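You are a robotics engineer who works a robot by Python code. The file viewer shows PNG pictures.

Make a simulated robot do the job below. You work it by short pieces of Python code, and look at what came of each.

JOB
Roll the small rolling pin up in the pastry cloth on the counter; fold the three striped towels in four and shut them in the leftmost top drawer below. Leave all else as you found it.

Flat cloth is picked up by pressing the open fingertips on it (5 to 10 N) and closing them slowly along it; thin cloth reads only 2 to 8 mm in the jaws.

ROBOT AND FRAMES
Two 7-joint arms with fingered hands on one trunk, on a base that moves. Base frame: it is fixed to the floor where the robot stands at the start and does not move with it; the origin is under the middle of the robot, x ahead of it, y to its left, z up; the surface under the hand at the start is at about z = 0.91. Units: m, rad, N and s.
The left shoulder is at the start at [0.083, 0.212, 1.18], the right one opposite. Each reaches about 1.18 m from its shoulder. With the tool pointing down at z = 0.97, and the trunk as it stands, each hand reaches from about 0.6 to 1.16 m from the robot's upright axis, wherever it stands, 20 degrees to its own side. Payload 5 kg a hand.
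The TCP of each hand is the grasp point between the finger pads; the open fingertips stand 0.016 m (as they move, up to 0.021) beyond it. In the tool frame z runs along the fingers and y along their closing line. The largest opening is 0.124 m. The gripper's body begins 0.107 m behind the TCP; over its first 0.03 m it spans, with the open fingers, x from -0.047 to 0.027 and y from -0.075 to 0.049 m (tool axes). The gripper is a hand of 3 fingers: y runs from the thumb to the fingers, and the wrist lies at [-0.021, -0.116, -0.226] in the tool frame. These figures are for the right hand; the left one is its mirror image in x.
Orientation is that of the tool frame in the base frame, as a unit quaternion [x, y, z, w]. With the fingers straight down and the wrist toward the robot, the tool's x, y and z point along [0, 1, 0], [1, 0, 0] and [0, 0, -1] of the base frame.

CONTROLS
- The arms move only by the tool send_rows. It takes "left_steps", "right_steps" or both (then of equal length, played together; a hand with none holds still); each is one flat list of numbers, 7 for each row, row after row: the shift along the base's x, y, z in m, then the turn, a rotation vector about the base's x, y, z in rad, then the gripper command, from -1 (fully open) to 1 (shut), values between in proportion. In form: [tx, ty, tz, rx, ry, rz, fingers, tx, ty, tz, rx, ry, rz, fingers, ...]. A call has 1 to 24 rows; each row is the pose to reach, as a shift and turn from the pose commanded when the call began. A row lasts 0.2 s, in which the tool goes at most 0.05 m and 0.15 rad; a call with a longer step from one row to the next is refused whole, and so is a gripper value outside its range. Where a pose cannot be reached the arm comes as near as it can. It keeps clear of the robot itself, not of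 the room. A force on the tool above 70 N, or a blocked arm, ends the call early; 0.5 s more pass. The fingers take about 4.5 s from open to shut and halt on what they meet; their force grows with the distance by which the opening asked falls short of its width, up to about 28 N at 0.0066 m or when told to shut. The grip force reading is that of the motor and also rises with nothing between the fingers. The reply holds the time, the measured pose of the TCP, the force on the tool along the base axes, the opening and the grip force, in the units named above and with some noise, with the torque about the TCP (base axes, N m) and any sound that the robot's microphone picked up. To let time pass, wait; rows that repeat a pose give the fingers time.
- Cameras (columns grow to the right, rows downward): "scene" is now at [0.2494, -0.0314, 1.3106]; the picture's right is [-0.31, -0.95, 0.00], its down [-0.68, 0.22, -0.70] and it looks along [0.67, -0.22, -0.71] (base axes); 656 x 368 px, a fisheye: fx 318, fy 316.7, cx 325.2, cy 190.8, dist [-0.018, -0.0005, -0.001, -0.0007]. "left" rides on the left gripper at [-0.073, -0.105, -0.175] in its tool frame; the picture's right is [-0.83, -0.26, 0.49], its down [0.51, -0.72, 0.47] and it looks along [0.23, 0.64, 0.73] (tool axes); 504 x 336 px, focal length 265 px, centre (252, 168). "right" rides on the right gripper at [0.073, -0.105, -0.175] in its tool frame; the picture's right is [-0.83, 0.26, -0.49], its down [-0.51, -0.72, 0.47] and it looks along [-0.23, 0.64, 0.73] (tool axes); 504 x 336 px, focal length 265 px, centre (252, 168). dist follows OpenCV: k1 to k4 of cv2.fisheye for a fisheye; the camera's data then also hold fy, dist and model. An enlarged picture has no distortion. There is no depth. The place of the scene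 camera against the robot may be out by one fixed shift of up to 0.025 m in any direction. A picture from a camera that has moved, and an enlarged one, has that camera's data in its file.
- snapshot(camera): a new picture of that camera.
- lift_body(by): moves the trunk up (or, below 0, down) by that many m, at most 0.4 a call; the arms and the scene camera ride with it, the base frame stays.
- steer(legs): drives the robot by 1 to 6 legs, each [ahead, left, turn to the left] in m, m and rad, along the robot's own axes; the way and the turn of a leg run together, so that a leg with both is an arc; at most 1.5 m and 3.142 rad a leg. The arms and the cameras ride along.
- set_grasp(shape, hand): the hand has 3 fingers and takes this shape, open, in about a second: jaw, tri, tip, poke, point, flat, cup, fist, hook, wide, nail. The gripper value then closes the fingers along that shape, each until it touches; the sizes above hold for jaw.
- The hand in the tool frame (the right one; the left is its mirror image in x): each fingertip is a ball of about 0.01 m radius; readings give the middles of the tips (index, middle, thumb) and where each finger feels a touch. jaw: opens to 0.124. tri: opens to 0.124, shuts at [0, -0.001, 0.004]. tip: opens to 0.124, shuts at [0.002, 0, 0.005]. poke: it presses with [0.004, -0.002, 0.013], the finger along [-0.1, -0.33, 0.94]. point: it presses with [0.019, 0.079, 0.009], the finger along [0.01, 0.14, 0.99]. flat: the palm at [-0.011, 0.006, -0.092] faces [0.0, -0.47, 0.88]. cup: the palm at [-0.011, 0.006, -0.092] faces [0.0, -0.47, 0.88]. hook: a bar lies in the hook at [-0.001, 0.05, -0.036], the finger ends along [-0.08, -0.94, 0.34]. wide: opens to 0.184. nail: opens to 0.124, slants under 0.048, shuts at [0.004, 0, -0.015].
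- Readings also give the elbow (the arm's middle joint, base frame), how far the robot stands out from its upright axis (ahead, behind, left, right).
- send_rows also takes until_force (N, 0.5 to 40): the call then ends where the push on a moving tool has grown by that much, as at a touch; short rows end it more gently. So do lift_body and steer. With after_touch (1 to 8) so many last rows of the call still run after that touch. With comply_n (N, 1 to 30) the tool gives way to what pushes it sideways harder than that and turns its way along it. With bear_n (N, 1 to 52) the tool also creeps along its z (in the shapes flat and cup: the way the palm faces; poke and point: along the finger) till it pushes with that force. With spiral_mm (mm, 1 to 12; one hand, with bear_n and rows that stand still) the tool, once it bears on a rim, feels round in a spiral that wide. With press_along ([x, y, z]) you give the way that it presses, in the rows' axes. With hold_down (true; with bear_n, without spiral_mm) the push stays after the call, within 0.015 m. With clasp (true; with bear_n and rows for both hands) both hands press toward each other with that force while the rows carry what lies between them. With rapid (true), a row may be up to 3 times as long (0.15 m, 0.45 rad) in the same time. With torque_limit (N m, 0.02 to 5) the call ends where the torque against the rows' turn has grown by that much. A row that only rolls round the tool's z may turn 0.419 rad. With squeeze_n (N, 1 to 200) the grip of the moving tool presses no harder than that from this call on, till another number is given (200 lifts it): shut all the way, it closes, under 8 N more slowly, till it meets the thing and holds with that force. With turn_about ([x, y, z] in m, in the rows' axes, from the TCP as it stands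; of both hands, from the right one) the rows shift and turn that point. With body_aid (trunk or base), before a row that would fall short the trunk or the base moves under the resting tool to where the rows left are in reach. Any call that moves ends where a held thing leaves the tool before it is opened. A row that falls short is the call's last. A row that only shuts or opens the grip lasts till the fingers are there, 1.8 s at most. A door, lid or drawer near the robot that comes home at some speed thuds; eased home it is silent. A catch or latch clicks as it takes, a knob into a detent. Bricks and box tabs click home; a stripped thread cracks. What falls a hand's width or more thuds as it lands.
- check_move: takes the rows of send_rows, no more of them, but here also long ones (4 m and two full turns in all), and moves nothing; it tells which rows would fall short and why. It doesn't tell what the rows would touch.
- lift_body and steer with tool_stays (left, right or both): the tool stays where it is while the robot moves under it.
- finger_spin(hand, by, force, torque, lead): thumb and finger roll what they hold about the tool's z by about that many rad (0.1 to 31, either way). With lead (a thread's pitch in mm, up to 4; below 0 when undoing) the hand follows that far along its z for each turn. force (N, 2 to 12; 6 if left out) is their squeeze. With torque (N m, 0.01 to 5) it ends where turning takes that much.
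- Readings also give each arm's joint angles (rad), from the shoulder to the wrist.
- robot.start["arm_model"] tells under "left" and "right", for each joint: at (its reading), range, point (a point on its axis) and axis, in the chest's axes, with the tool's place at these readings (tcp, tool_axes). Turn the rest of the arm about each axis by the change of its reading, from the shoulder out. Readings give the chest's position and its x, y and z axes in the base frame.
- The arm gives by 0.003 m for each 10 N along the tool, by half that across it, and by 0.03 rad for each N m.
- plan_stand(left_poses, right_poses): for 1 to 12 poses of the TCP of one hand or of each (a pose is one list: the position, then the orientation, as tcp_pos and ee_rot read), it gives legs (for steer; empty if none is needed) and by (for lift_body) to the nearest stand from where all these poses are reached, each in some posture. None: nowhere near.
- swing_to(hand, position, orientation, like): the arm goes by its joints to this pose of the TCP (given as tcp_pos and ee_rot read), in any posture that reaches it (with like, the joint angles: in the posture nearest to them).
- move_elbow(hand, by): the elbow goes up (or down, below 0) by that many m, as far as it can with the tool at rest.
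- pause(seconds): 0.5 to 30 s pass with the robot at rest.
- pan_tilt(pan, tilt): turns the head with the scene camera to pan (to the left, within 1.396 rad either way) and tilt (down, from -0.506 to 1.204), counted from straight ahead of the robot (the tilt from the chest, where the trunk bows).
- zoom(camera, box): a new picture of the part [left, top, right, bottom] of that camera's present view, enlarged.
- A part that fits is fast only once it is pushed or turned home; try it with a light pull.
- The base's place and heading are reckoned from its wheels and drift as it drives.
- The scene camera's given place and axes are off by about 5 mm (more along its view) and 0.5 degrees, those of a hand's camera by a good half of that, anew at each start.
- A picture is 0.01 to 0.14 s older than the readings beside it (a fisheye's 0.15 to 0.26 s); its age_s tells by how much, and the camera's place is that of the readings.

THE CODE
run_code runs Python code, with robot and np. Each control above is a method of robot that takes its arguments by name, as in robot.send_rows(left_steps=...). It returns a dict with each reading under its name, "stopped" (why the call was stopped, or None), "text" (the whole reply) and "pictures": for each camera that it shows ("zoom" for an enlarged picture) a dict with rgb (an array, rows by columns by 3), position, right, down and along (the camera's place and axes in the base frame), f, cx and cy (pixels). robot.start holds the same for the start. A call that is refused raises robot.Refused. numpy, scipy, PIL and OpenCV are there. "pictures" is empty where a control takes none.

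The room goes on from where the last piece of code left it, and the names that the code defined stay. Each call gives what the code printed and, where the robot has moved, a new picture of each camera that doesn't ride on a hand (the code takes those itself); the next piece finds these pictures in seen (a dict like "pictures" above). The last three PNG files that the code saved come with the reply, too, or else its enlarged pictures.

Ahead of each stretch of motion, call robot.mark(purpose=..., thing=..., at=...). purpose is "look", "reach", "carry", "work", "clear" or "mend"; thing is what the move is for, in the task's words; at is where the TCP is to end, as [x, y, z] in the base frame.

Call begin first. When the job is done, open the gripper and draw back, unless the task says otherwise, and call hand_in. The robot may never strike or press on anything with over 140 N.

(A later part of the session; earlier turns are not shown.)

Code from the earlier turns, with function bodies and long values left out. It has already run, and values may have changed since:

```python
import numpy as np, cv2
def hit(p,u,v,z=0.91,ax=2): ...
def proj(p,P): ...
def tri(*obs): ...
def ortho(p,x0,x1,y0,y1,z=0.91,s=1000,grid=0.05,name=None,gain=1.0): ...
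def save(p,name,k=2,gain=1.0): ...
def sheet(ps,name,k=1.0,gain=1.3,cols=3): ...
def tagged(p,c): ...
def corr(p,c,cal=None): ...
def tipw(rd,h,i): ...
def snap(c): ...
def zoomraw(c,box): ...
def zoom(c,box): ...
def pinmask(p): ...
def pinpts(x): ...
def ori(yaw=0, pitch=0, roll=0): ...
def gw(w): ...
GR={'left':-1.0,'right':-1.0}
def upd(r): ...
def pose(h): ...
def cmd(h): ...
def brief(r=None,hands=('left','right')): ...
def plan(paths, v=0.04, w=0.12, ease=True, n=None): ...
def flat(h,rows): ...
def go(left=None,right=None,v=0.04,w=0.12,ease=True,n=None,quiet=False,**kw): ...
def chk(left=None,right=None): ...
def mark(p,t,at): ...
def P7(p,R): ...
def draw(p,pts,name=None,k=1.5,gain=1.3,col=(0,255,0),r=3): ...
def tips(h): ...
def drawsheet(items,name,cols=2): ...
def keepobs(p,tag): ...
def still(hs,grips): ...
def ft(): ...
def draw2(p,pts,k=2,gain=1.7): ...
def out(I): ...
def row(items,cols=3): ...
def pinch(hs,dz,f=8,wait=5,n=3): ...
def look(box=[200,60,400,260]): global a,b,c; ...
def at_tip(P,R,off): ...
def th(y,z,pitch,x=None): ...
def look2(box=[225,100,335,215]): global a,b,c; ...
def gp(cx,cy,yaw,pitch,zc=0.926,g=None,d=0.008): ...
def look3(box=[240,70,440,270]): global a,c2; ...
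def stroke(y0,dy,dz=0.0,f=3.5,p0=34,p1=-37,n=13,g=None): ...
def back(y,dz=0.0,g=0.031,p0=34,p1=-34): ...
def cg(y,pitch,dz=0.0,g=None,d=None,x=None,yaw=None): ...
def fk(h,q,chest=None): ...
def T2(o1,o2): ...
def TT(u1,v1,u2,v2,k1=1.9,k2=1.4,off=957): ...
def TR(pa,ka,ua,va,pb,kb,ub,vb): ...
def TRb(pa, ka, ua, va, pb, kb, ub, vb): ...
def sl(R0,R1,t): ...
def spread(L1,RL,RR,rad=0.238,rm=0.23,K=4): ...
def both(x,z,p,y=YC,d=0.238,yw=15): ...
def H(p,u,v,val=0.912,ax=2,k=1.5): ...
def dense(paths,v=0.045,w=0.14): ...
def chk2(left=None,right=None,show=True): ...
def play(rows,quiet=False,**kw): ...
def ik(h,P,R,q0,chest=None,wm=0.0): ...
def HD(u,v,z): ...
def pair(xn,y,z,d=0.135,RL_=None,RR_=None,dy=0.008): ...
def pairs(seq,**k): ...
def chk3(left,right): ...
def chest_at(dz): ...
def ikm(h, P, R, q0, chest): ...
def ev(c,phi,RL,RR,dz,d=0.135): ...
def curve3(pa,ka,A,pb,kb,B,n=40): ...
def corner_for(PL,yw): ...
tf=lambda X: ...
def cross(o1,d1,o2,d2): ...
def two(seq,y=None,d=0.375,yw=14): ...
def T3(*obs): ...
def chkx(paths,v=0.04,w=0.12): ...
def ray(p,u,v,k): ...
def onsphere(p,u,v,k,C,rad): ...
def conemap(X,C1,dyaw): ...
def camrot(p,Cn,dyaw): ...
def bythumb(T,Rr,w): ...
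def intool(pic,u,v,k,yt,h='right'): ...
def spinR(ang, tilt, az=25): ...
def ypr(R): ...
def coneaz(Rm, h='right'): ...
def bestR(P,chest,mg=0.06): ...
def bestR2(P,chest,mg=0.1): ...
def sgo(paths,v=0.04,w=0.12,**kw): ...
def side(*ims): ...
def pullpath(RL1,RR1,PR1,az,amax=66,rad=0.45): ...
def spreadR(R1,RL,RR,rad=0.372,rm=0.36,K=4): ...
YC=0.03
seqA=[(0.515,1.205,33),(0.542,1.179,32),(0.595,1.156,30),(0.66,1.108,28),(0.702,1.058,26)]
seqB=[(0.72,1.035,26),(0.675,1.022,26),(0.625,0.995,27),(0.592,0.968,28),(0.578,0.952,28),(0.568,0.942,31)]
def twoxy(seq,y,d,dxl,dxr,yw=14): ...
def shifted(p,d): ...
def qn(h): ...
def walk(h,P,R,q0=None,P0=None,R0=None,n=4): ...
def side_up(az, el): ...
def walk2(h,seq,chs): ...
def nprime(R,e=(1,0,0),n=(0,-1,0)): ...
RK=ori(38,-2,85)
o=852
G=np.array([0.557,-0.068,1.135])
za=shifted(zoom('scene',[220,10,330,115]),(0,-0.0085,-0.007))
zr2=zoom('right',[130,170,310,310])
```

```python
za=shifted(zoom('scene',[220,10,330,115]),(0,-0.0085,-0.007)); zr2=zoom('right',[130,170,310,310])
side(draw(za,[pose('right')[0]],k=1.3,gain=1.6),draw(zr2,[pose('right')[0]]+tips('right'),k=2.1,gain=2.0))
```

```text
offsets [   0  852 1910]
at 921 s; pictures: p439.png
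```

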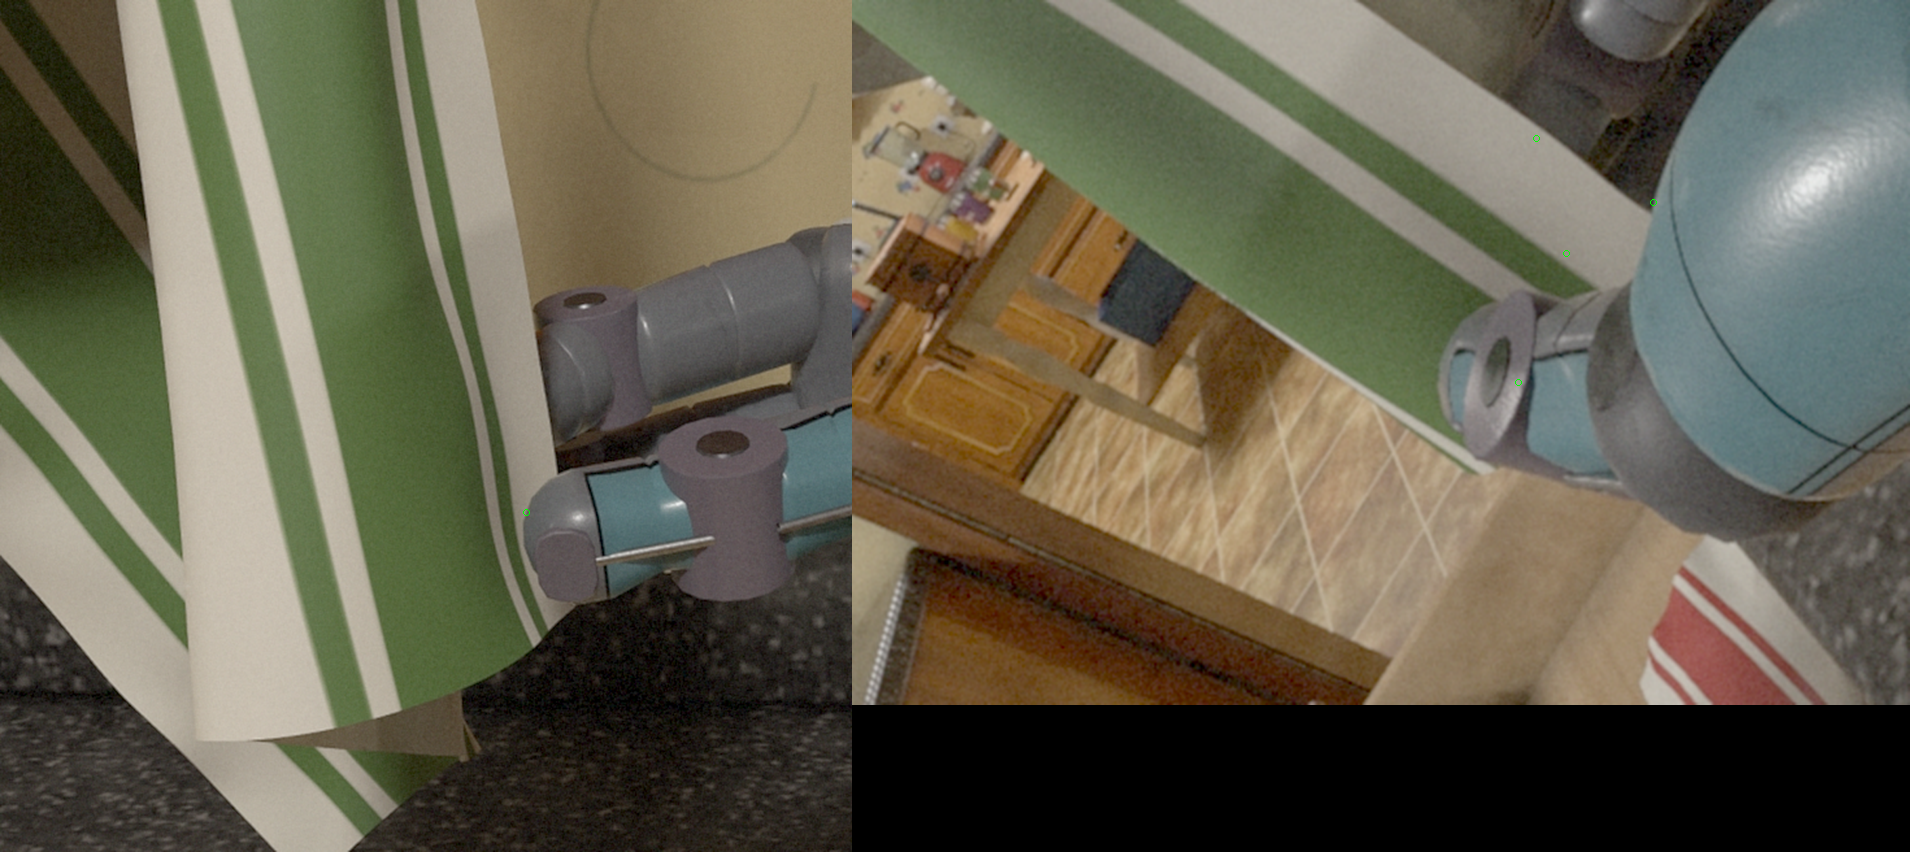

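```python
q=G+0.004*np.array([-0.88,0.47,0])
r=play(dict(right=[(q,RK,GR['right'])]*14+[(q,RK,1.0)]*2))
za=shifted(zoom('scene',[220,10,330,115]),(0,-0.0085,-0.007)); zr2=zoom('right',[130,170,310,310])
side(draw(za,[pose('right')[0]],k=1.3,gain=1.6),draw(zr2,[pose('right')[0]]+tips('right'),k=2.1,gain=2.0))
```

```text
t 925.6 stopped: None
  right [ 0.5541 -0.0662  1.135 ] ypr [38.2 -2.1 84.7] F [-0.4, 0.5, 0.1] w 0.0 ff 28.0 elb [0.3231, -0.635, 1.2649]
   > right joints allow a turn about the tool's z of: [0.349, -1.745]
offsets [   0  852 1910]
at 926 s; pictures: scene, p440.png
```

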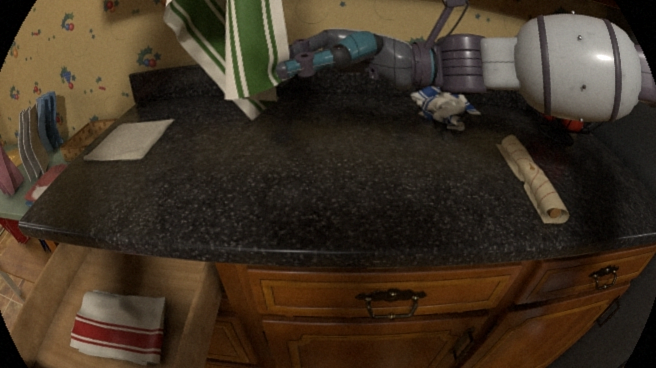

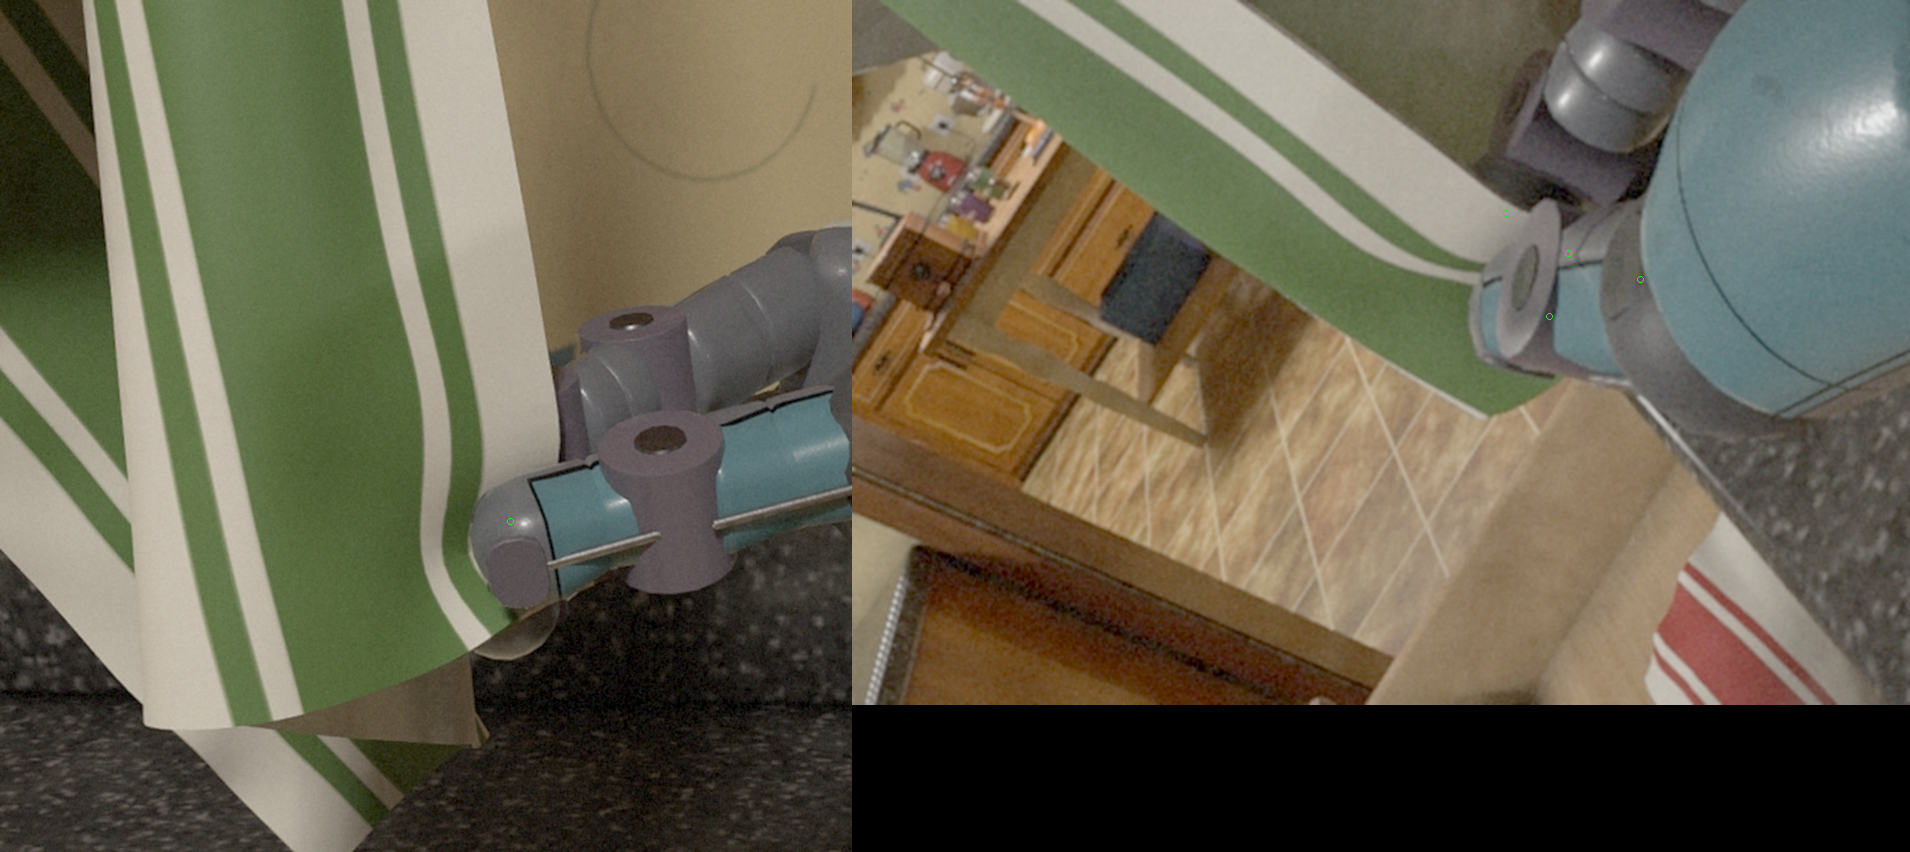

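```python
Lp=[((0.585,0.07,1.45),ori(-55,22,8)),((0.58,0.15,1.31),ori(-35,14,-22))]
Rp=[((0.555,-0.145,1.19),ori(30,8,58)),((0.555,-0.205,1.31),ori(28,24,22))]
path=dict(left=[(p,R,None) for p,R in Lp],right=[(p,R,None) for p,R in Rp])
rows=plan(path,0.025,0.1); print([round(float(np.linalg.norm(np.array(a[0])-b[0])),3) for a,b in zip(rows['left'],rows['right'])])
if chkx(path,v=0.025,w=0.1):
    mark('work','green towel: spread the long edge',Rp[-1][0])
    r=go(**path,v=0.025,w=0.1)
    zs2=zoom('scene',[130,0,430,200])
    side(draw(zs2,[],k=1.2,gain=1.6),draw(snap('left'),[],k=1.15),draw(snap('right'),[],k=1.15))
```

```text
[0.38, 0.373, 0.365, 0.358, 0.35, 0.343, 0.337, 0.332, 0.329, 0.328, 0.331, 0.335, 0.341, 0.349, 0.356]
15 OK
t 930.7 stopped: None
  left [0.5804 0.1508 1.3099] ypr [-34.9  14.1 -21.8] F [0.0, 0.4, 0.2] w 0.0 ff 28.2 elb [0.2029, 0.5291, 1.2249]
  right [ 0.5549 -0.205   1.3105] ypr [28.  24.  21.7] F [-0.4, 0.6, -0.1] w 0.0 ff 28.8 elb [0.056, -0.6051, 1.4839]
   > left joints allow a turn about the tool's z of: [1.745, -2.443]
   > right joints allow a turn about the tool's z of: [0.175, -6.283]
offsets [   0  787 1366 1945]
at 931 s; pictures: scene, p441.png
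```

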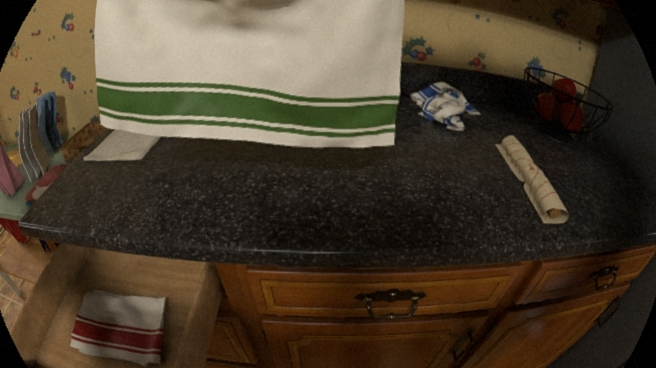

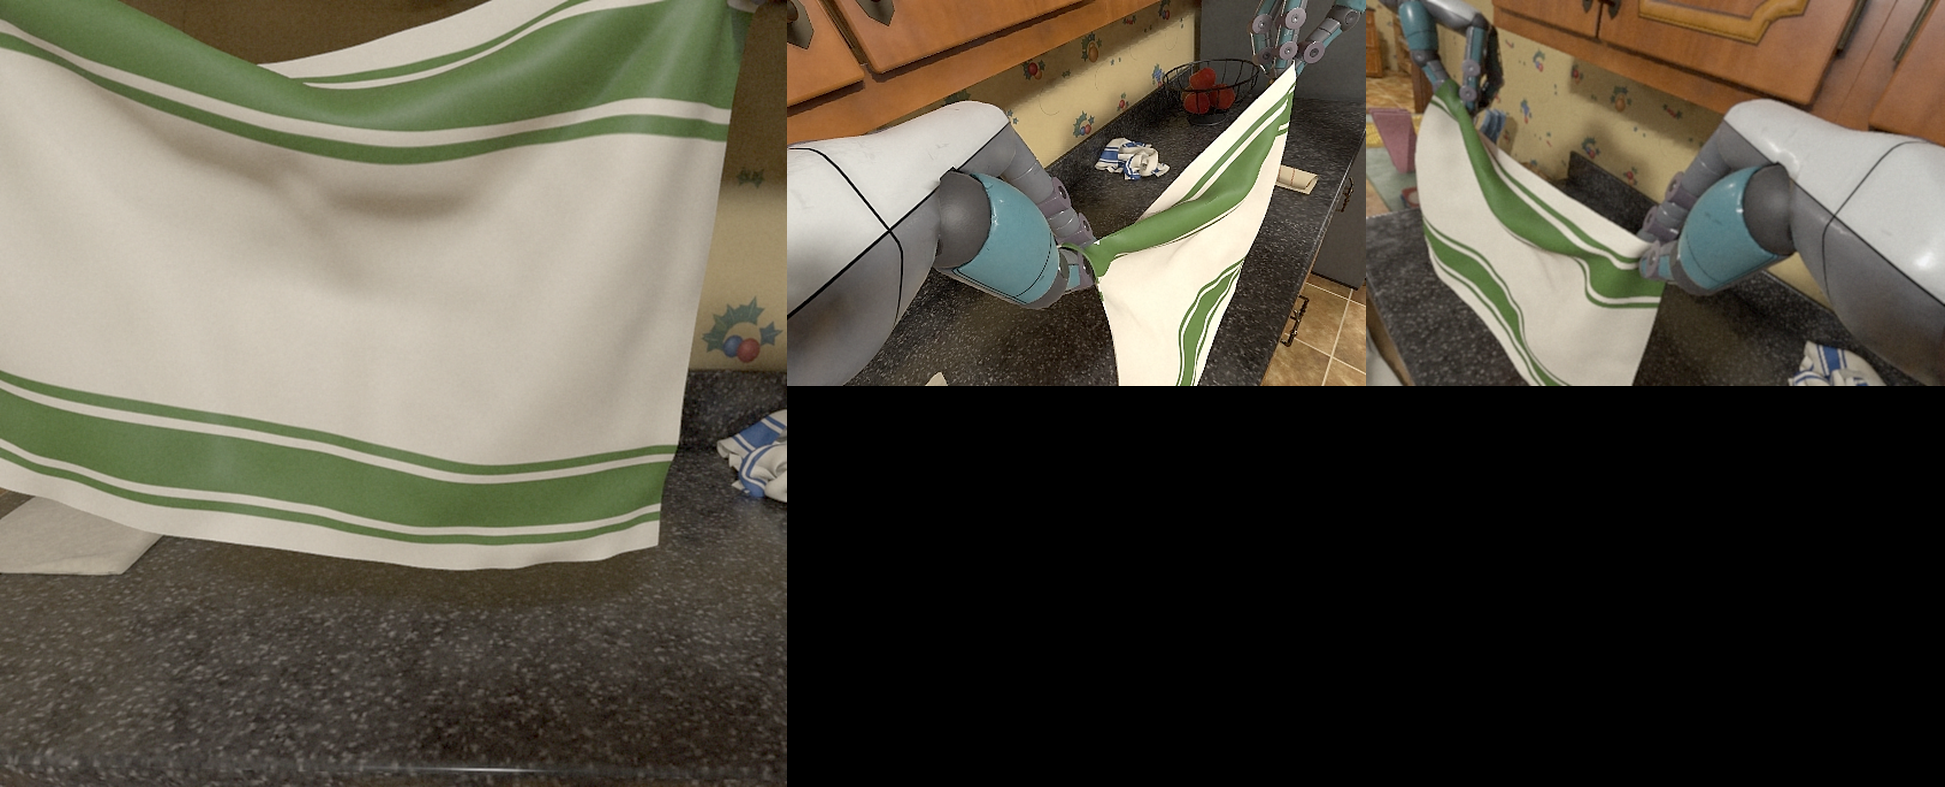

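```python
Lp=[((0.55,0.10,1.20),ori(-22,6,-52)),((0.525,-0.01,1.118),ori(-10,0,-74))]
Rp=[((0.555,-0.15,1.41),ori(50,32,0)),((0.55,-0.10,1.475),ori(72,38,-20))]
path=dict(left=[(p,R,None) for p,R in Lp],right=[(p,R,None) for p,R in Rp])
rows=plan(path,0.022,0.09); print([round(float(np.linalg.norm(np.array(a[0])-b[0])),3) for a,b in zip(rows['left'],rows['right'])])
if chkx(path,v=0.022,w=0.09):
    mark('work','green towel: hang it from the right hand',Rp[-1][0])
    r=go(**path,v=0.022,w=0.09)
    zs2=zoom('scene',[200,0,430,190])
    side(draw(zs2,[],k=1.2,gain=1.6),draw(snap('left'),[],k=1.15),draw(snap('right'),[],k=1.15))
```

```text
[0.349, 0.341, 0.335, 0.329, 0.326, 0.324, 0.326, 0.329, 0.333, 0.338, 0.344, 0.351, 0.358, 0.364, 0.369]
15 OK
t 937.1 stopped: None
  left [ 0.5252 -0.0093  1.1186] ypr [ -9.9   0.1 -74.1] F [0.6, -0.3, 2.6] w 0.0 ff 27.8 elb [0.1579, 0.563, 1.1391]
  right [ 0.5497 -0.0999  1.4746] ypr [ 71.6  37.9 -19.8] F [-0.7, 1.1, -2.8] w 0.0 ff 28.1 elb [0.106, -0.59, 1.4851]
   > left joints allow a turn about the tool's z of: [0.0, -2.618]
   > right joints allow a turn about the tool's z of: [0.175, -1.222]
offsets [   0  787 1366 1945]
at 937 s; pictures: scene, p442.png
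```

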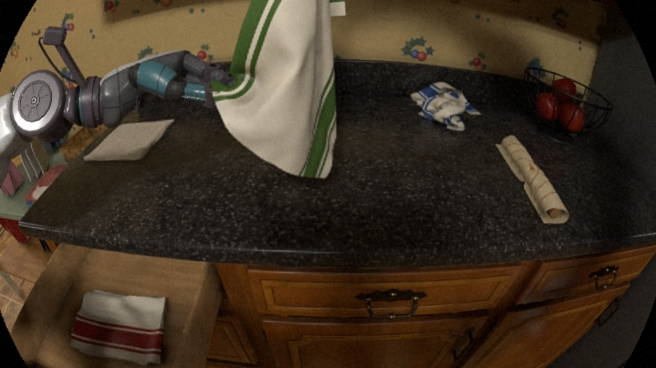

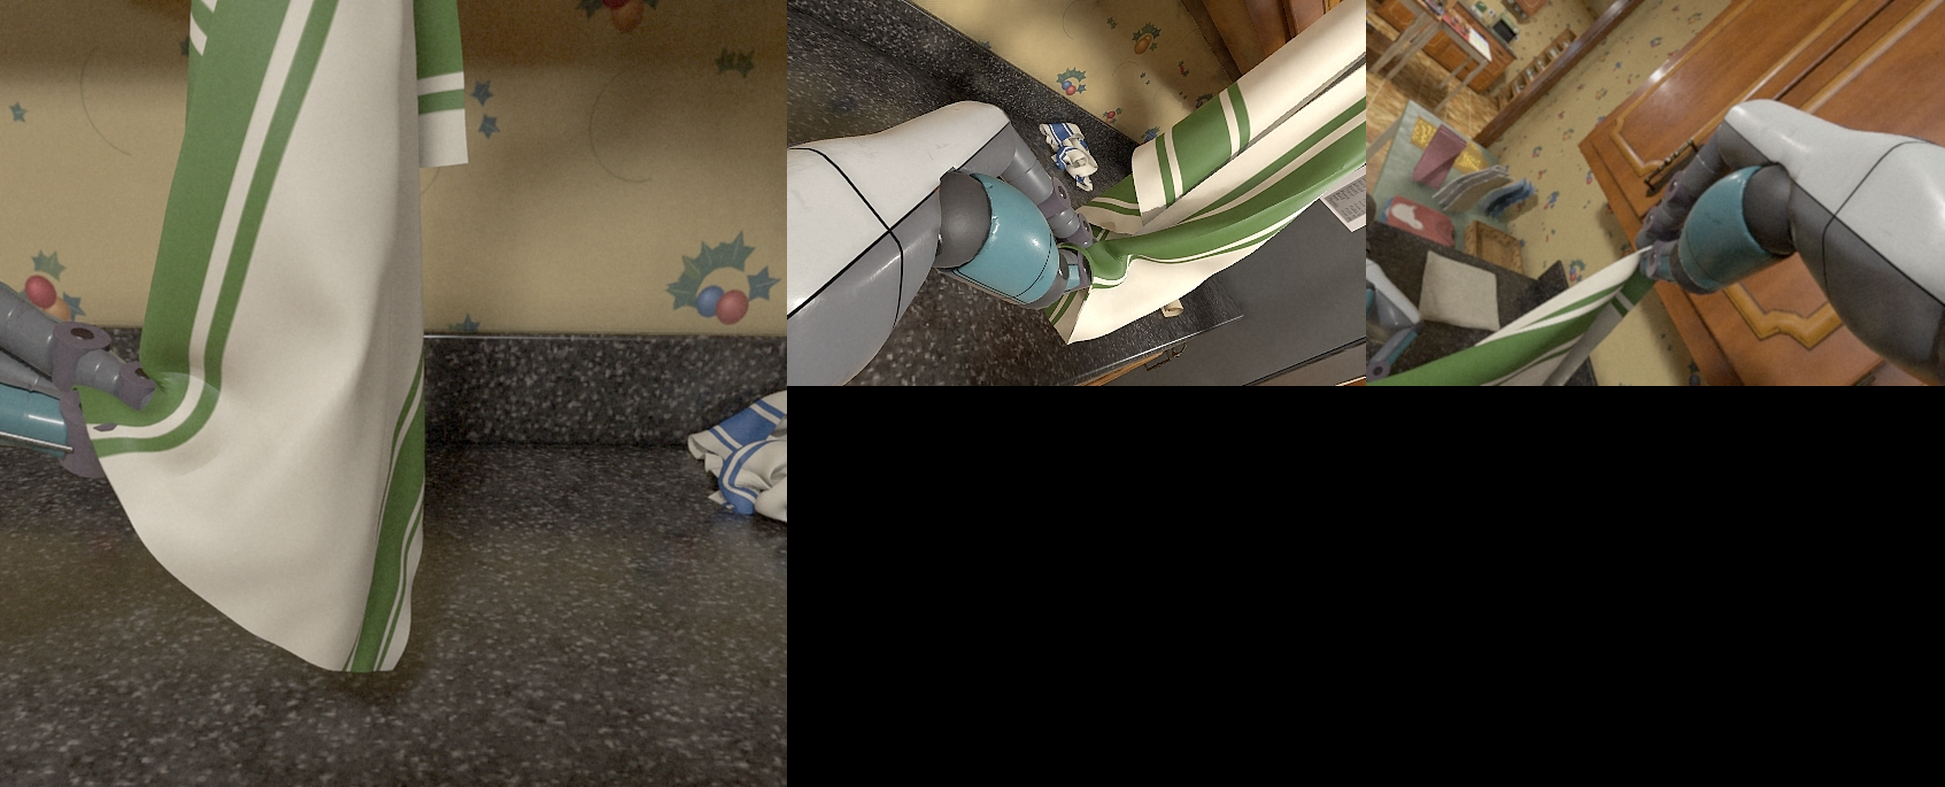

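```python
p,R=cmd('left'); mark('clear','green towel',(0.52,0.075,1.10))
r=play(dict(left=[(p+np.array([0,-0.004,0.002]),R,gw(0.026))]*2),quiet=True)
r=go(left=[(p+np.array([0.004,0.03,-0.025]),R,None),((0.52,0.085,1.10),R,None)],v=0.02)
upd(robot.pause(seconds=6))
za=shifted(zoom('scene',[200,0,380,190]),(0,-0.0035,-0.003)); zl=zoom('left',[190,130,430,320])
side(draw(za,[],k=1.3,gain=1.6),draw(zl,[],k=2.1,gain=1.0))
```

```text
t 940.3 stopped: None
  left [0.5199 0.0852 1.1002] ypr [ -9.9   0.2 -74. ] F [0.2, 0.3, 0.1] w 0.0268 ff 0.1 elb [0.0861, 0.583, 1.1119]
   > left joints allow a turn about the tool's z of: [0.0, -2.618]
offsets [   0  852 1910]
at 946 s; pictures: scene, p443.png
```

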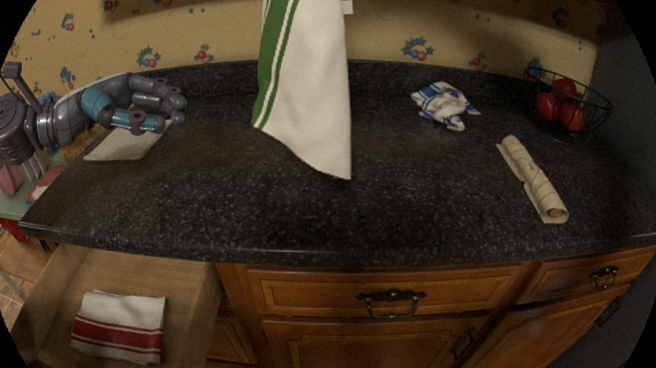

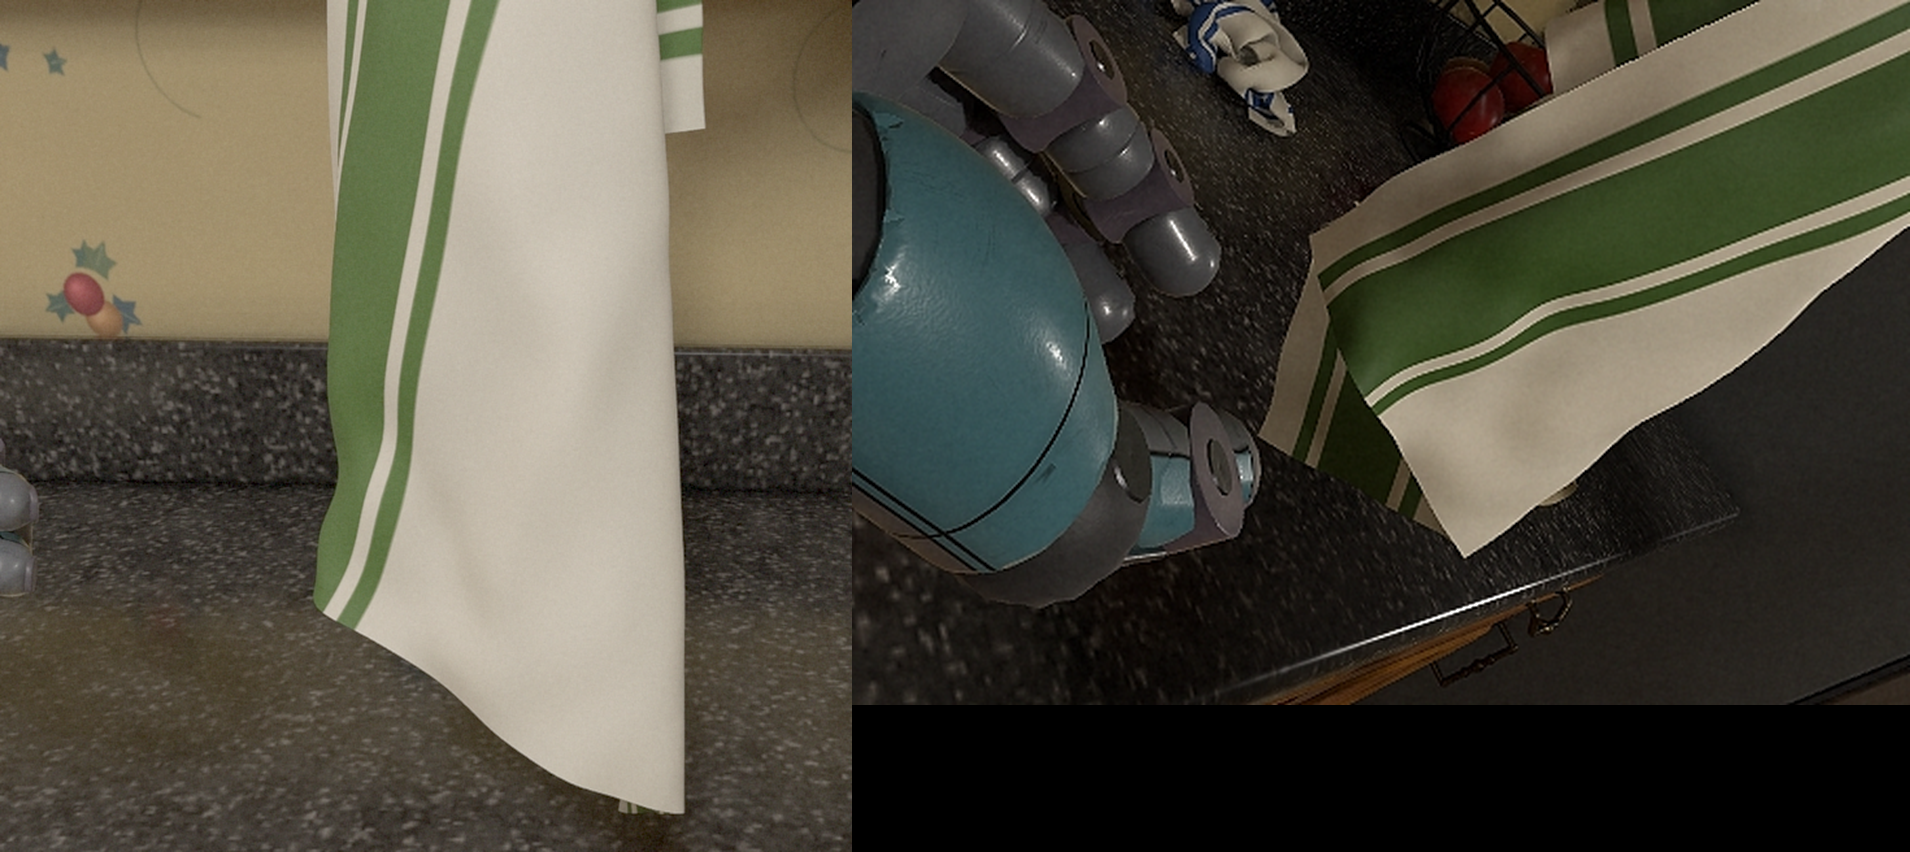

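```python
o=852
a=TR(za,1.3,322,609,zl,2.1,1365-o,400); b=TR(za,1.3,354,629,zl,2.1,1378-o,418); print(a,b)
K=onsphere(zl,1310-o,236,2.1,a[0],0.058); print(K)
print(walk('right',(0.535,-0.10,1.485),ori(112,34,-28))[1:])
```

```text
(array([ 0.5182, -0.0287,  1.0803]), array([0.0002, 0.0002])) (array([ 0.514 , -0.0389,  1.0759]), array([0.0001, 0.0001]))
[array([0.5559, 0.0067, 1.107 ]), array([ 0.5753, -0.0352,  1.0879])]
(np.float64(0.0), np.float64(0.18), 2, array([ 0.29, -0.61,  1.36]))
at 946 s; pictures: none, as the robot has not moved
```

```python
RK=ori(-45,0,-76)
path=dict(right=[((0.54,-0.10,1.485),ori(112,35,-26),None)],left=[((0.575,0.03,1.115),RK,gw(0.026))])
if chkx(path,v=0.012,w=0.05):
    mark('reach','green towel corner',(0.51,-0.045,1.118))
    r=go(**path,v=0.012,w=0.05)
    upd(robot.pause(seconds=5))
    za=shifted(zoom('scene',[220,40,340,160]),(0,-0.0035,-0.003)); zl=zoom('left',[190,150,370,300])
    side(draw(za,[],k=1.3,gain=1.6),draw(zl,[],k=2.1,gain=1.2))
```

```text
15 OK
t 949.9 stopped: None
  left [0.5752 0.0301 1.115 ] ypr [-44.9   0.  -75.9] F [0.0, 0.6, 0.3] w 0.0268 ff 0.0 elb [0.2772, 0.5028, 1.1039]
  right [ 0.5401 -0.1001  1.4854] ypr [111.7  34.7 -26.3] F [-0.1, 0.4, -0.1] w 0.0 ff 28.4 elb [0.246, -0.5991, 1.4071]
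   > left joints allow a turn about the tool's z of: [0.175, -2.269]
   > right joints allow a turn about the tool's z of: [1.047, -0.524]
offsets [   0  852 1910]
at 955 s; pictures: scene, p444.png
```

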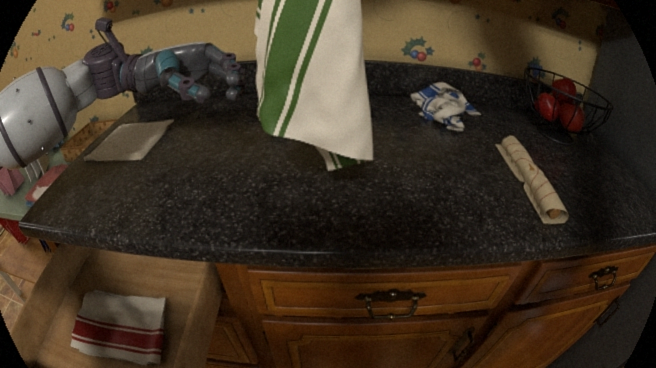

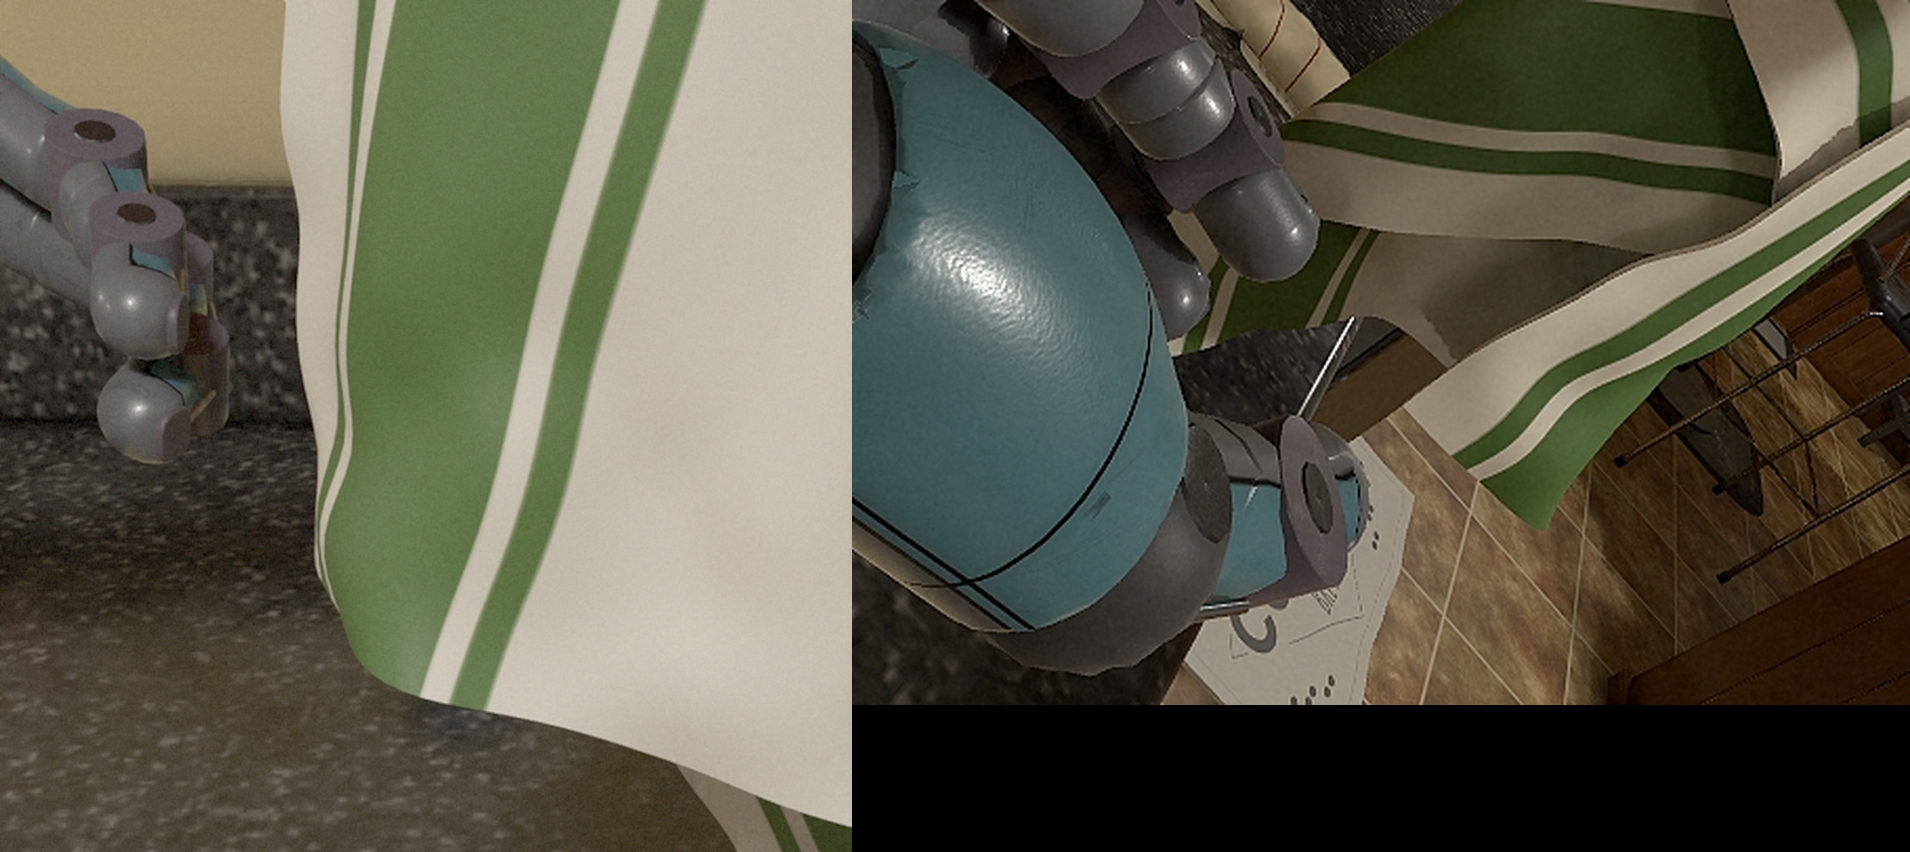

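```python
o=852
print('edge');curve3(za,1.3,[(316,480),(303,380),(298,250),(282,110)],zl,2.1,[(1403-o,406),(1500-o,335),(1640-o,260),(1690-o,248),(1780-o,205),(1908-o,130)])
print('hem');curve3(za,1.3,[(317,560),(325,585),(337,605),(350,645),(380,680)],zl,2.1,[(1403-o,406),(1452-o,457),(1480-o,483),(1520-o,515),(1545-o,530)])
print([ (x,H(zl,1403-o,406,x,2,2.1), ((proj(za,H(zl,1403-o,406,x,2,2.1))+.5)*1.3).round()) for x in (1.09,1.095,1.1,1.105)])
```

```text
edge
(316, 480) [ 0.5327 -0.034   1.1051] [0.0004 0.0004]
(303, 380) [ 0.5334 -0.0337  1.1231] [0.0001 0.0001]
(298, 250) [ 0.5307 -0.036   1.1457] [0.0006 0.0006]
(282, 110) [ 0.5238 -0.0381  1.1703] [0.0004 0.0004]
hem
(317, 560) [ 0.5205 -0.0348  1.0944] [0.0001 0.0001]
(325, 585) [ 0.5118 -0.0375  1.0935] [0.0001 0.0001]
(337, 605) [ 0.5053 -0.0406  1.0926] [0. 0.]
(350, 645) [ 0.4872 -0.0458  1.0938] [0. 0.]
(380, 680) [ 0.4827 -0.0516  1.0903] [0.0009 0.0009]
[(1.09, array([ 0.5301, -0.0422,  1.09  ]), array([368., 561.])), (1.095, array([ 0.533, -0.033,  1.095]), array([319., 530.])), (1.1, array([ 0.5359, -0.0237,  1.1   ]), array([269., 498.])), (1.105, array([ 0.5388, -0.0145,  1.105 ]), array([219., 466.]))]
at 955 s; pictures: none, as the robot has not moved
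```

```python
RK=ori(-62,0,-77); G=np.array([0.5175,-0.037,1.117])
path=dict(left=[((0.57,-0.005,1.118),ori(-56,0,-77),None),((0.548,-0.027,1.118),RK,None),(G,RK,None)])
if chkx(path,v=0.014):
    r=go(**path,v=0.014)
    za=shifted(zoom('scene',[220,40,340,160]),(0,-0.0035,-0.003)); zl=zoom('left',[190,150,370,300])
    side(draw(za,[pose('left')[0]],k=1.3,gain=1.6),draw(zl,[pose('left')[0]]+tips('left'),k=2.1,gain=1.2))
```

```text
9 OK
t 957.2 stopped: None
  left [ 0.5178 -0.0366  1.1162] ypr [-61.9  -0.2 -76.9] F [-0.1, 0.6, 0.4] w 0.0268 ff 0.2 elb [0.3301, 0.46, 1.0871]
   > left joints allow a turn about the tool's z of: [0.0, -1.92]
offsets [   0  852 1910]
at 957 s; pictures: scene, p445.png
```

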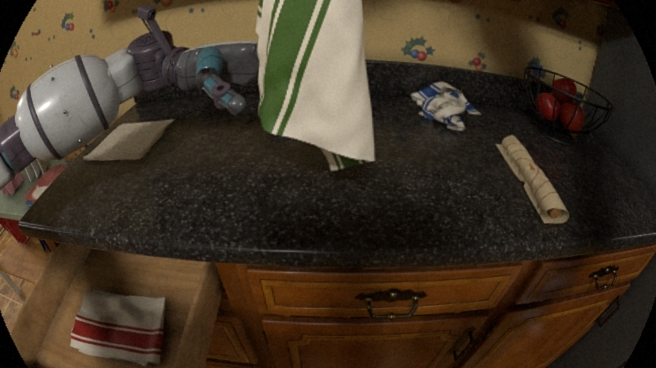

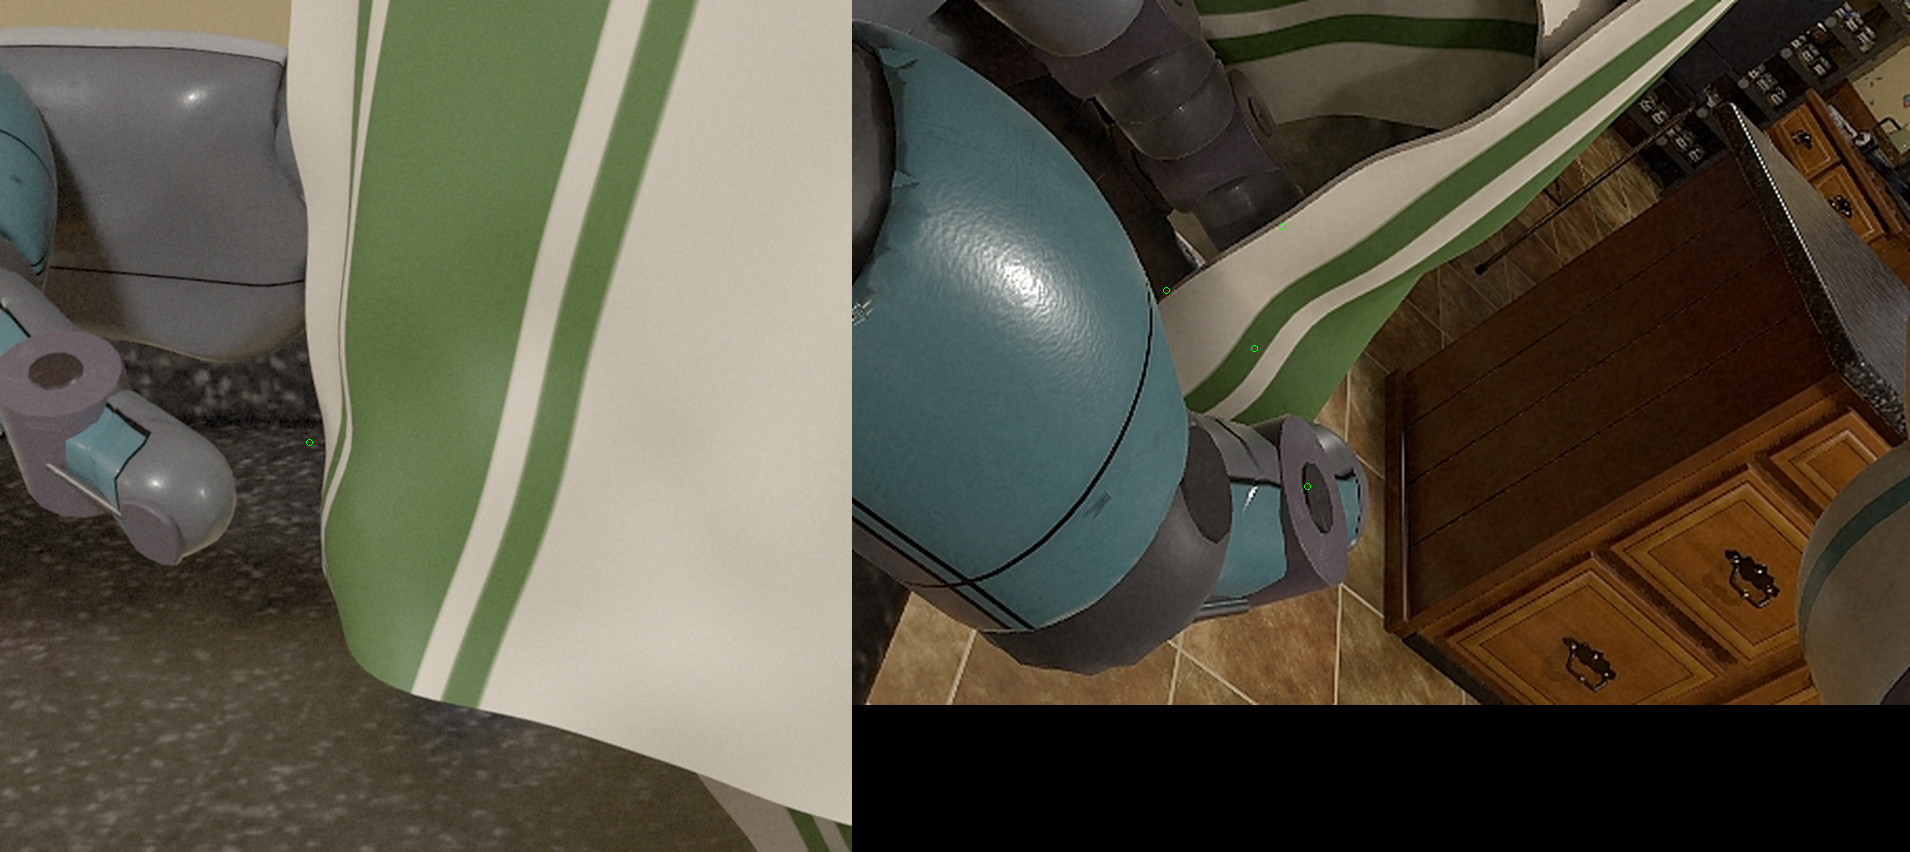

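```python
p,R=cmd('left')
r=play(dict(left=[(p,R,1.0)]*2))
print(np.linalg.norm(pose('left')[0]-pose('right')[0]))
if r['left_finger_force']>20:
    l,rr=spreadR((0.505,YC-0.186,1.235),ori(-14,35),ori(14,35))
    path=dict(left=l,right=rr)
    if chkx(path,v=0.03,w=0.1):
        mark('work','green towel: spread for folding',(0.505,YC-0.186,1.235))
        r=sgo(path,v=0.03,w=0.1)
        zs2=zoom('scene',[60,0,400,220])
        side(draw(zs2,[],k=1.2,gain=1.6),draw(snap('left'),[],k=1.15),draw(snap('right'),[],k=1.15))
```

```text
t 960.0 stopped: None
  left [ 0.5179 -0.0368  1.1163] ypr [-61.8  -0.2 -76.9] F [-16.4, 26.1, 6.1] w 0.0 ff 27.9 elb [0.3301, 0.46, 1.0871]
   > left joints allow a turn about the tool's z of: [0.0, -1.92]
0.37492069828165
22 OK
t 965.4 stopped: None
  left [0.5054 0.2163 1.2345] ypr [-13.9  34.8   0.3] F [0.1, 0.6, 0.0] w 0.0 ff 27.9 elb [0.045, 0.587, 1.1381]
  right [ 0.5055 -0.1567  1.2345] ypr [13.6 35.  -0. ] F [-0.3, 0.5, 0.0] w 0.0 ff 28.3 elb [0.0451, -0.5589, 1.5171]
   > left joints allow a turn about the tool's z of: [3.665, -2.094]
   > right joints allow a turn about the tool's z of: [1.047, -0.524]
offsets [   0  787 1366 1945]
at 966 s; pictures: scene, p446.png
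```

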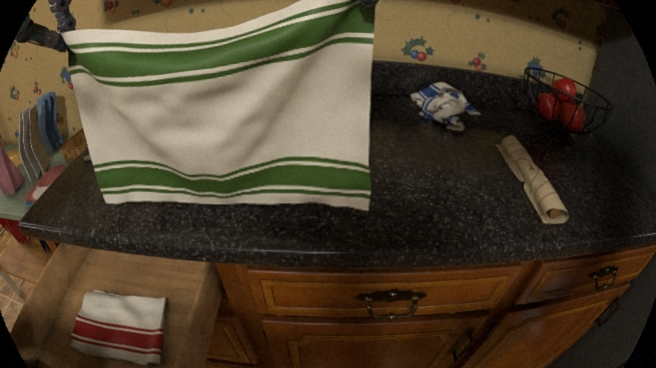

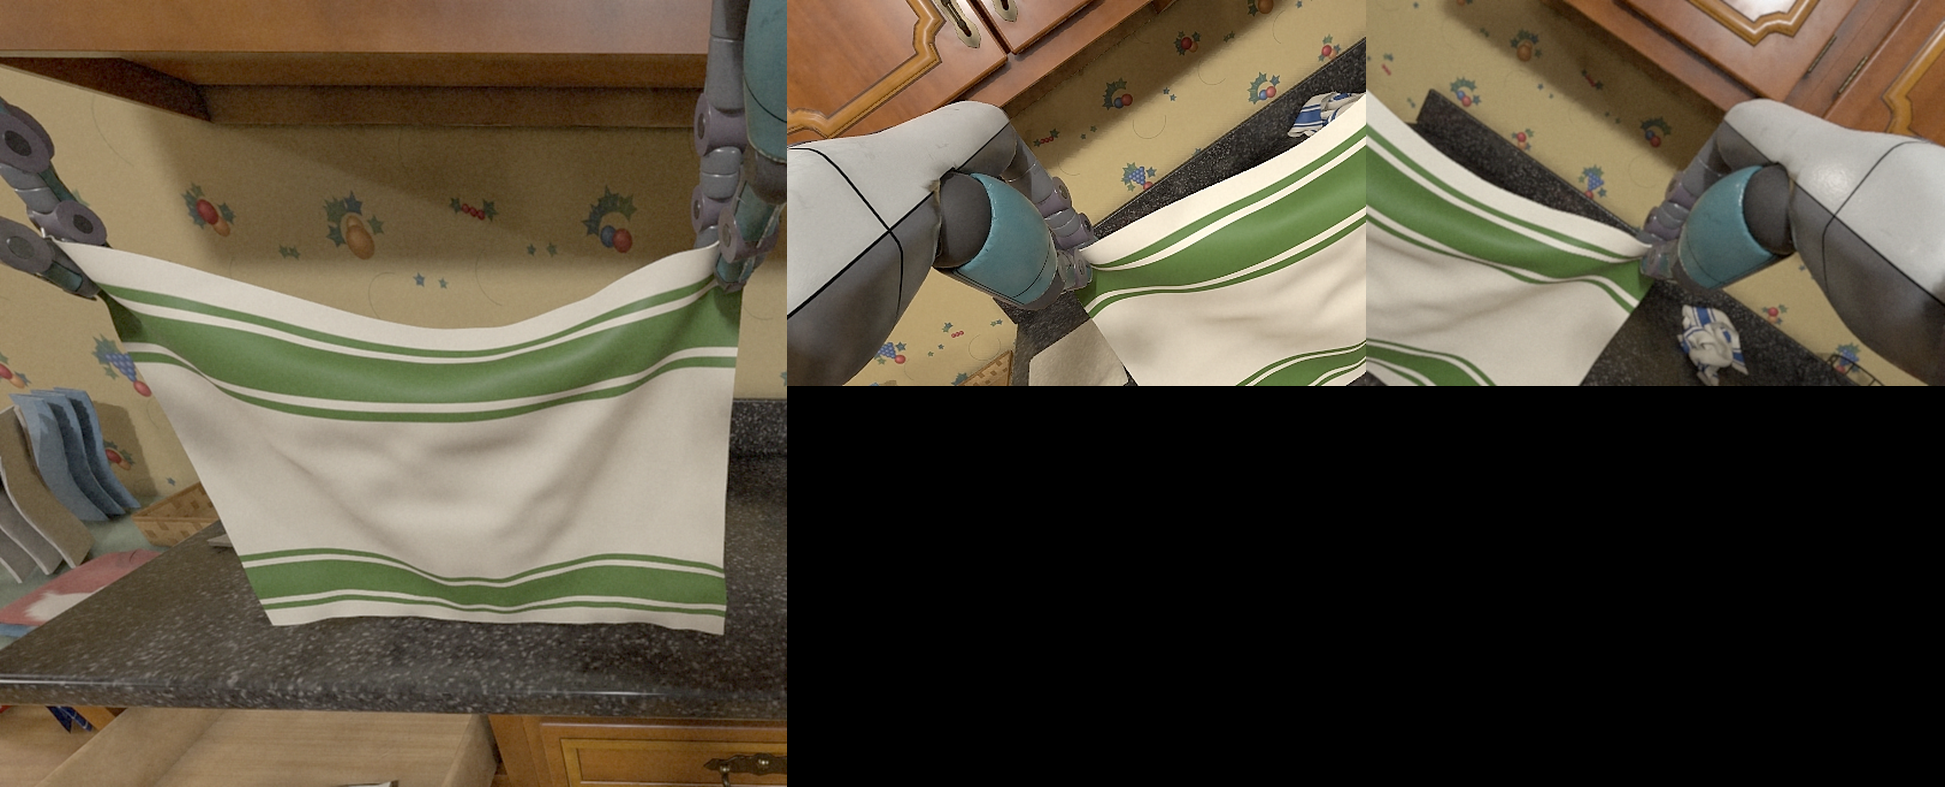

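```python
pa=two(seqA,y=YC,d=0.38); pb=twoxy(seqB,0.029,0.387,0.003,0.012)
ok=chkx(dict(left=pa['left']+pb['left'],right=pa['right']+pb['right']),v=0.018)
if ok:
    mark('work','green towel: first fold',pa['right'][-1][0])
    r=go(**pa,v=0.018)
    zs2=zoom('scene',[80,40,400,260])
    side(draw(zs2,[],k=1.2,gain=1.6),ortho(zs2,0.46,0.80,-0.25,0.30,z=0.911,s=1500,gain=1.5))
```

```text
32 OK
t 971.4 stopped: None
  left [0.7027 0.2205 1.0579] ypr [-13.9  26.4   0.2] F [-0.2, 0.4, 0.2] w 0.0 ff 27.9 elb [0.167, 0.56, 1.1352]
  right [ 0.7018 -0.1597  1.0586] ypr [14.2 25.9 -0.2] F [-0.4, 0.4, 0.1] w 0.0 ff 28.3 elb [0.3091, -0.6021, 1.3389]
   > left joints allow a turn about the tool's z of: [3.491, -2.269]
   > right joints allow a turn about the tool's z of: [0.873, -0.698]
offsets [   0  787 1613]
at 972 s; pictures: scene, p447.png
```

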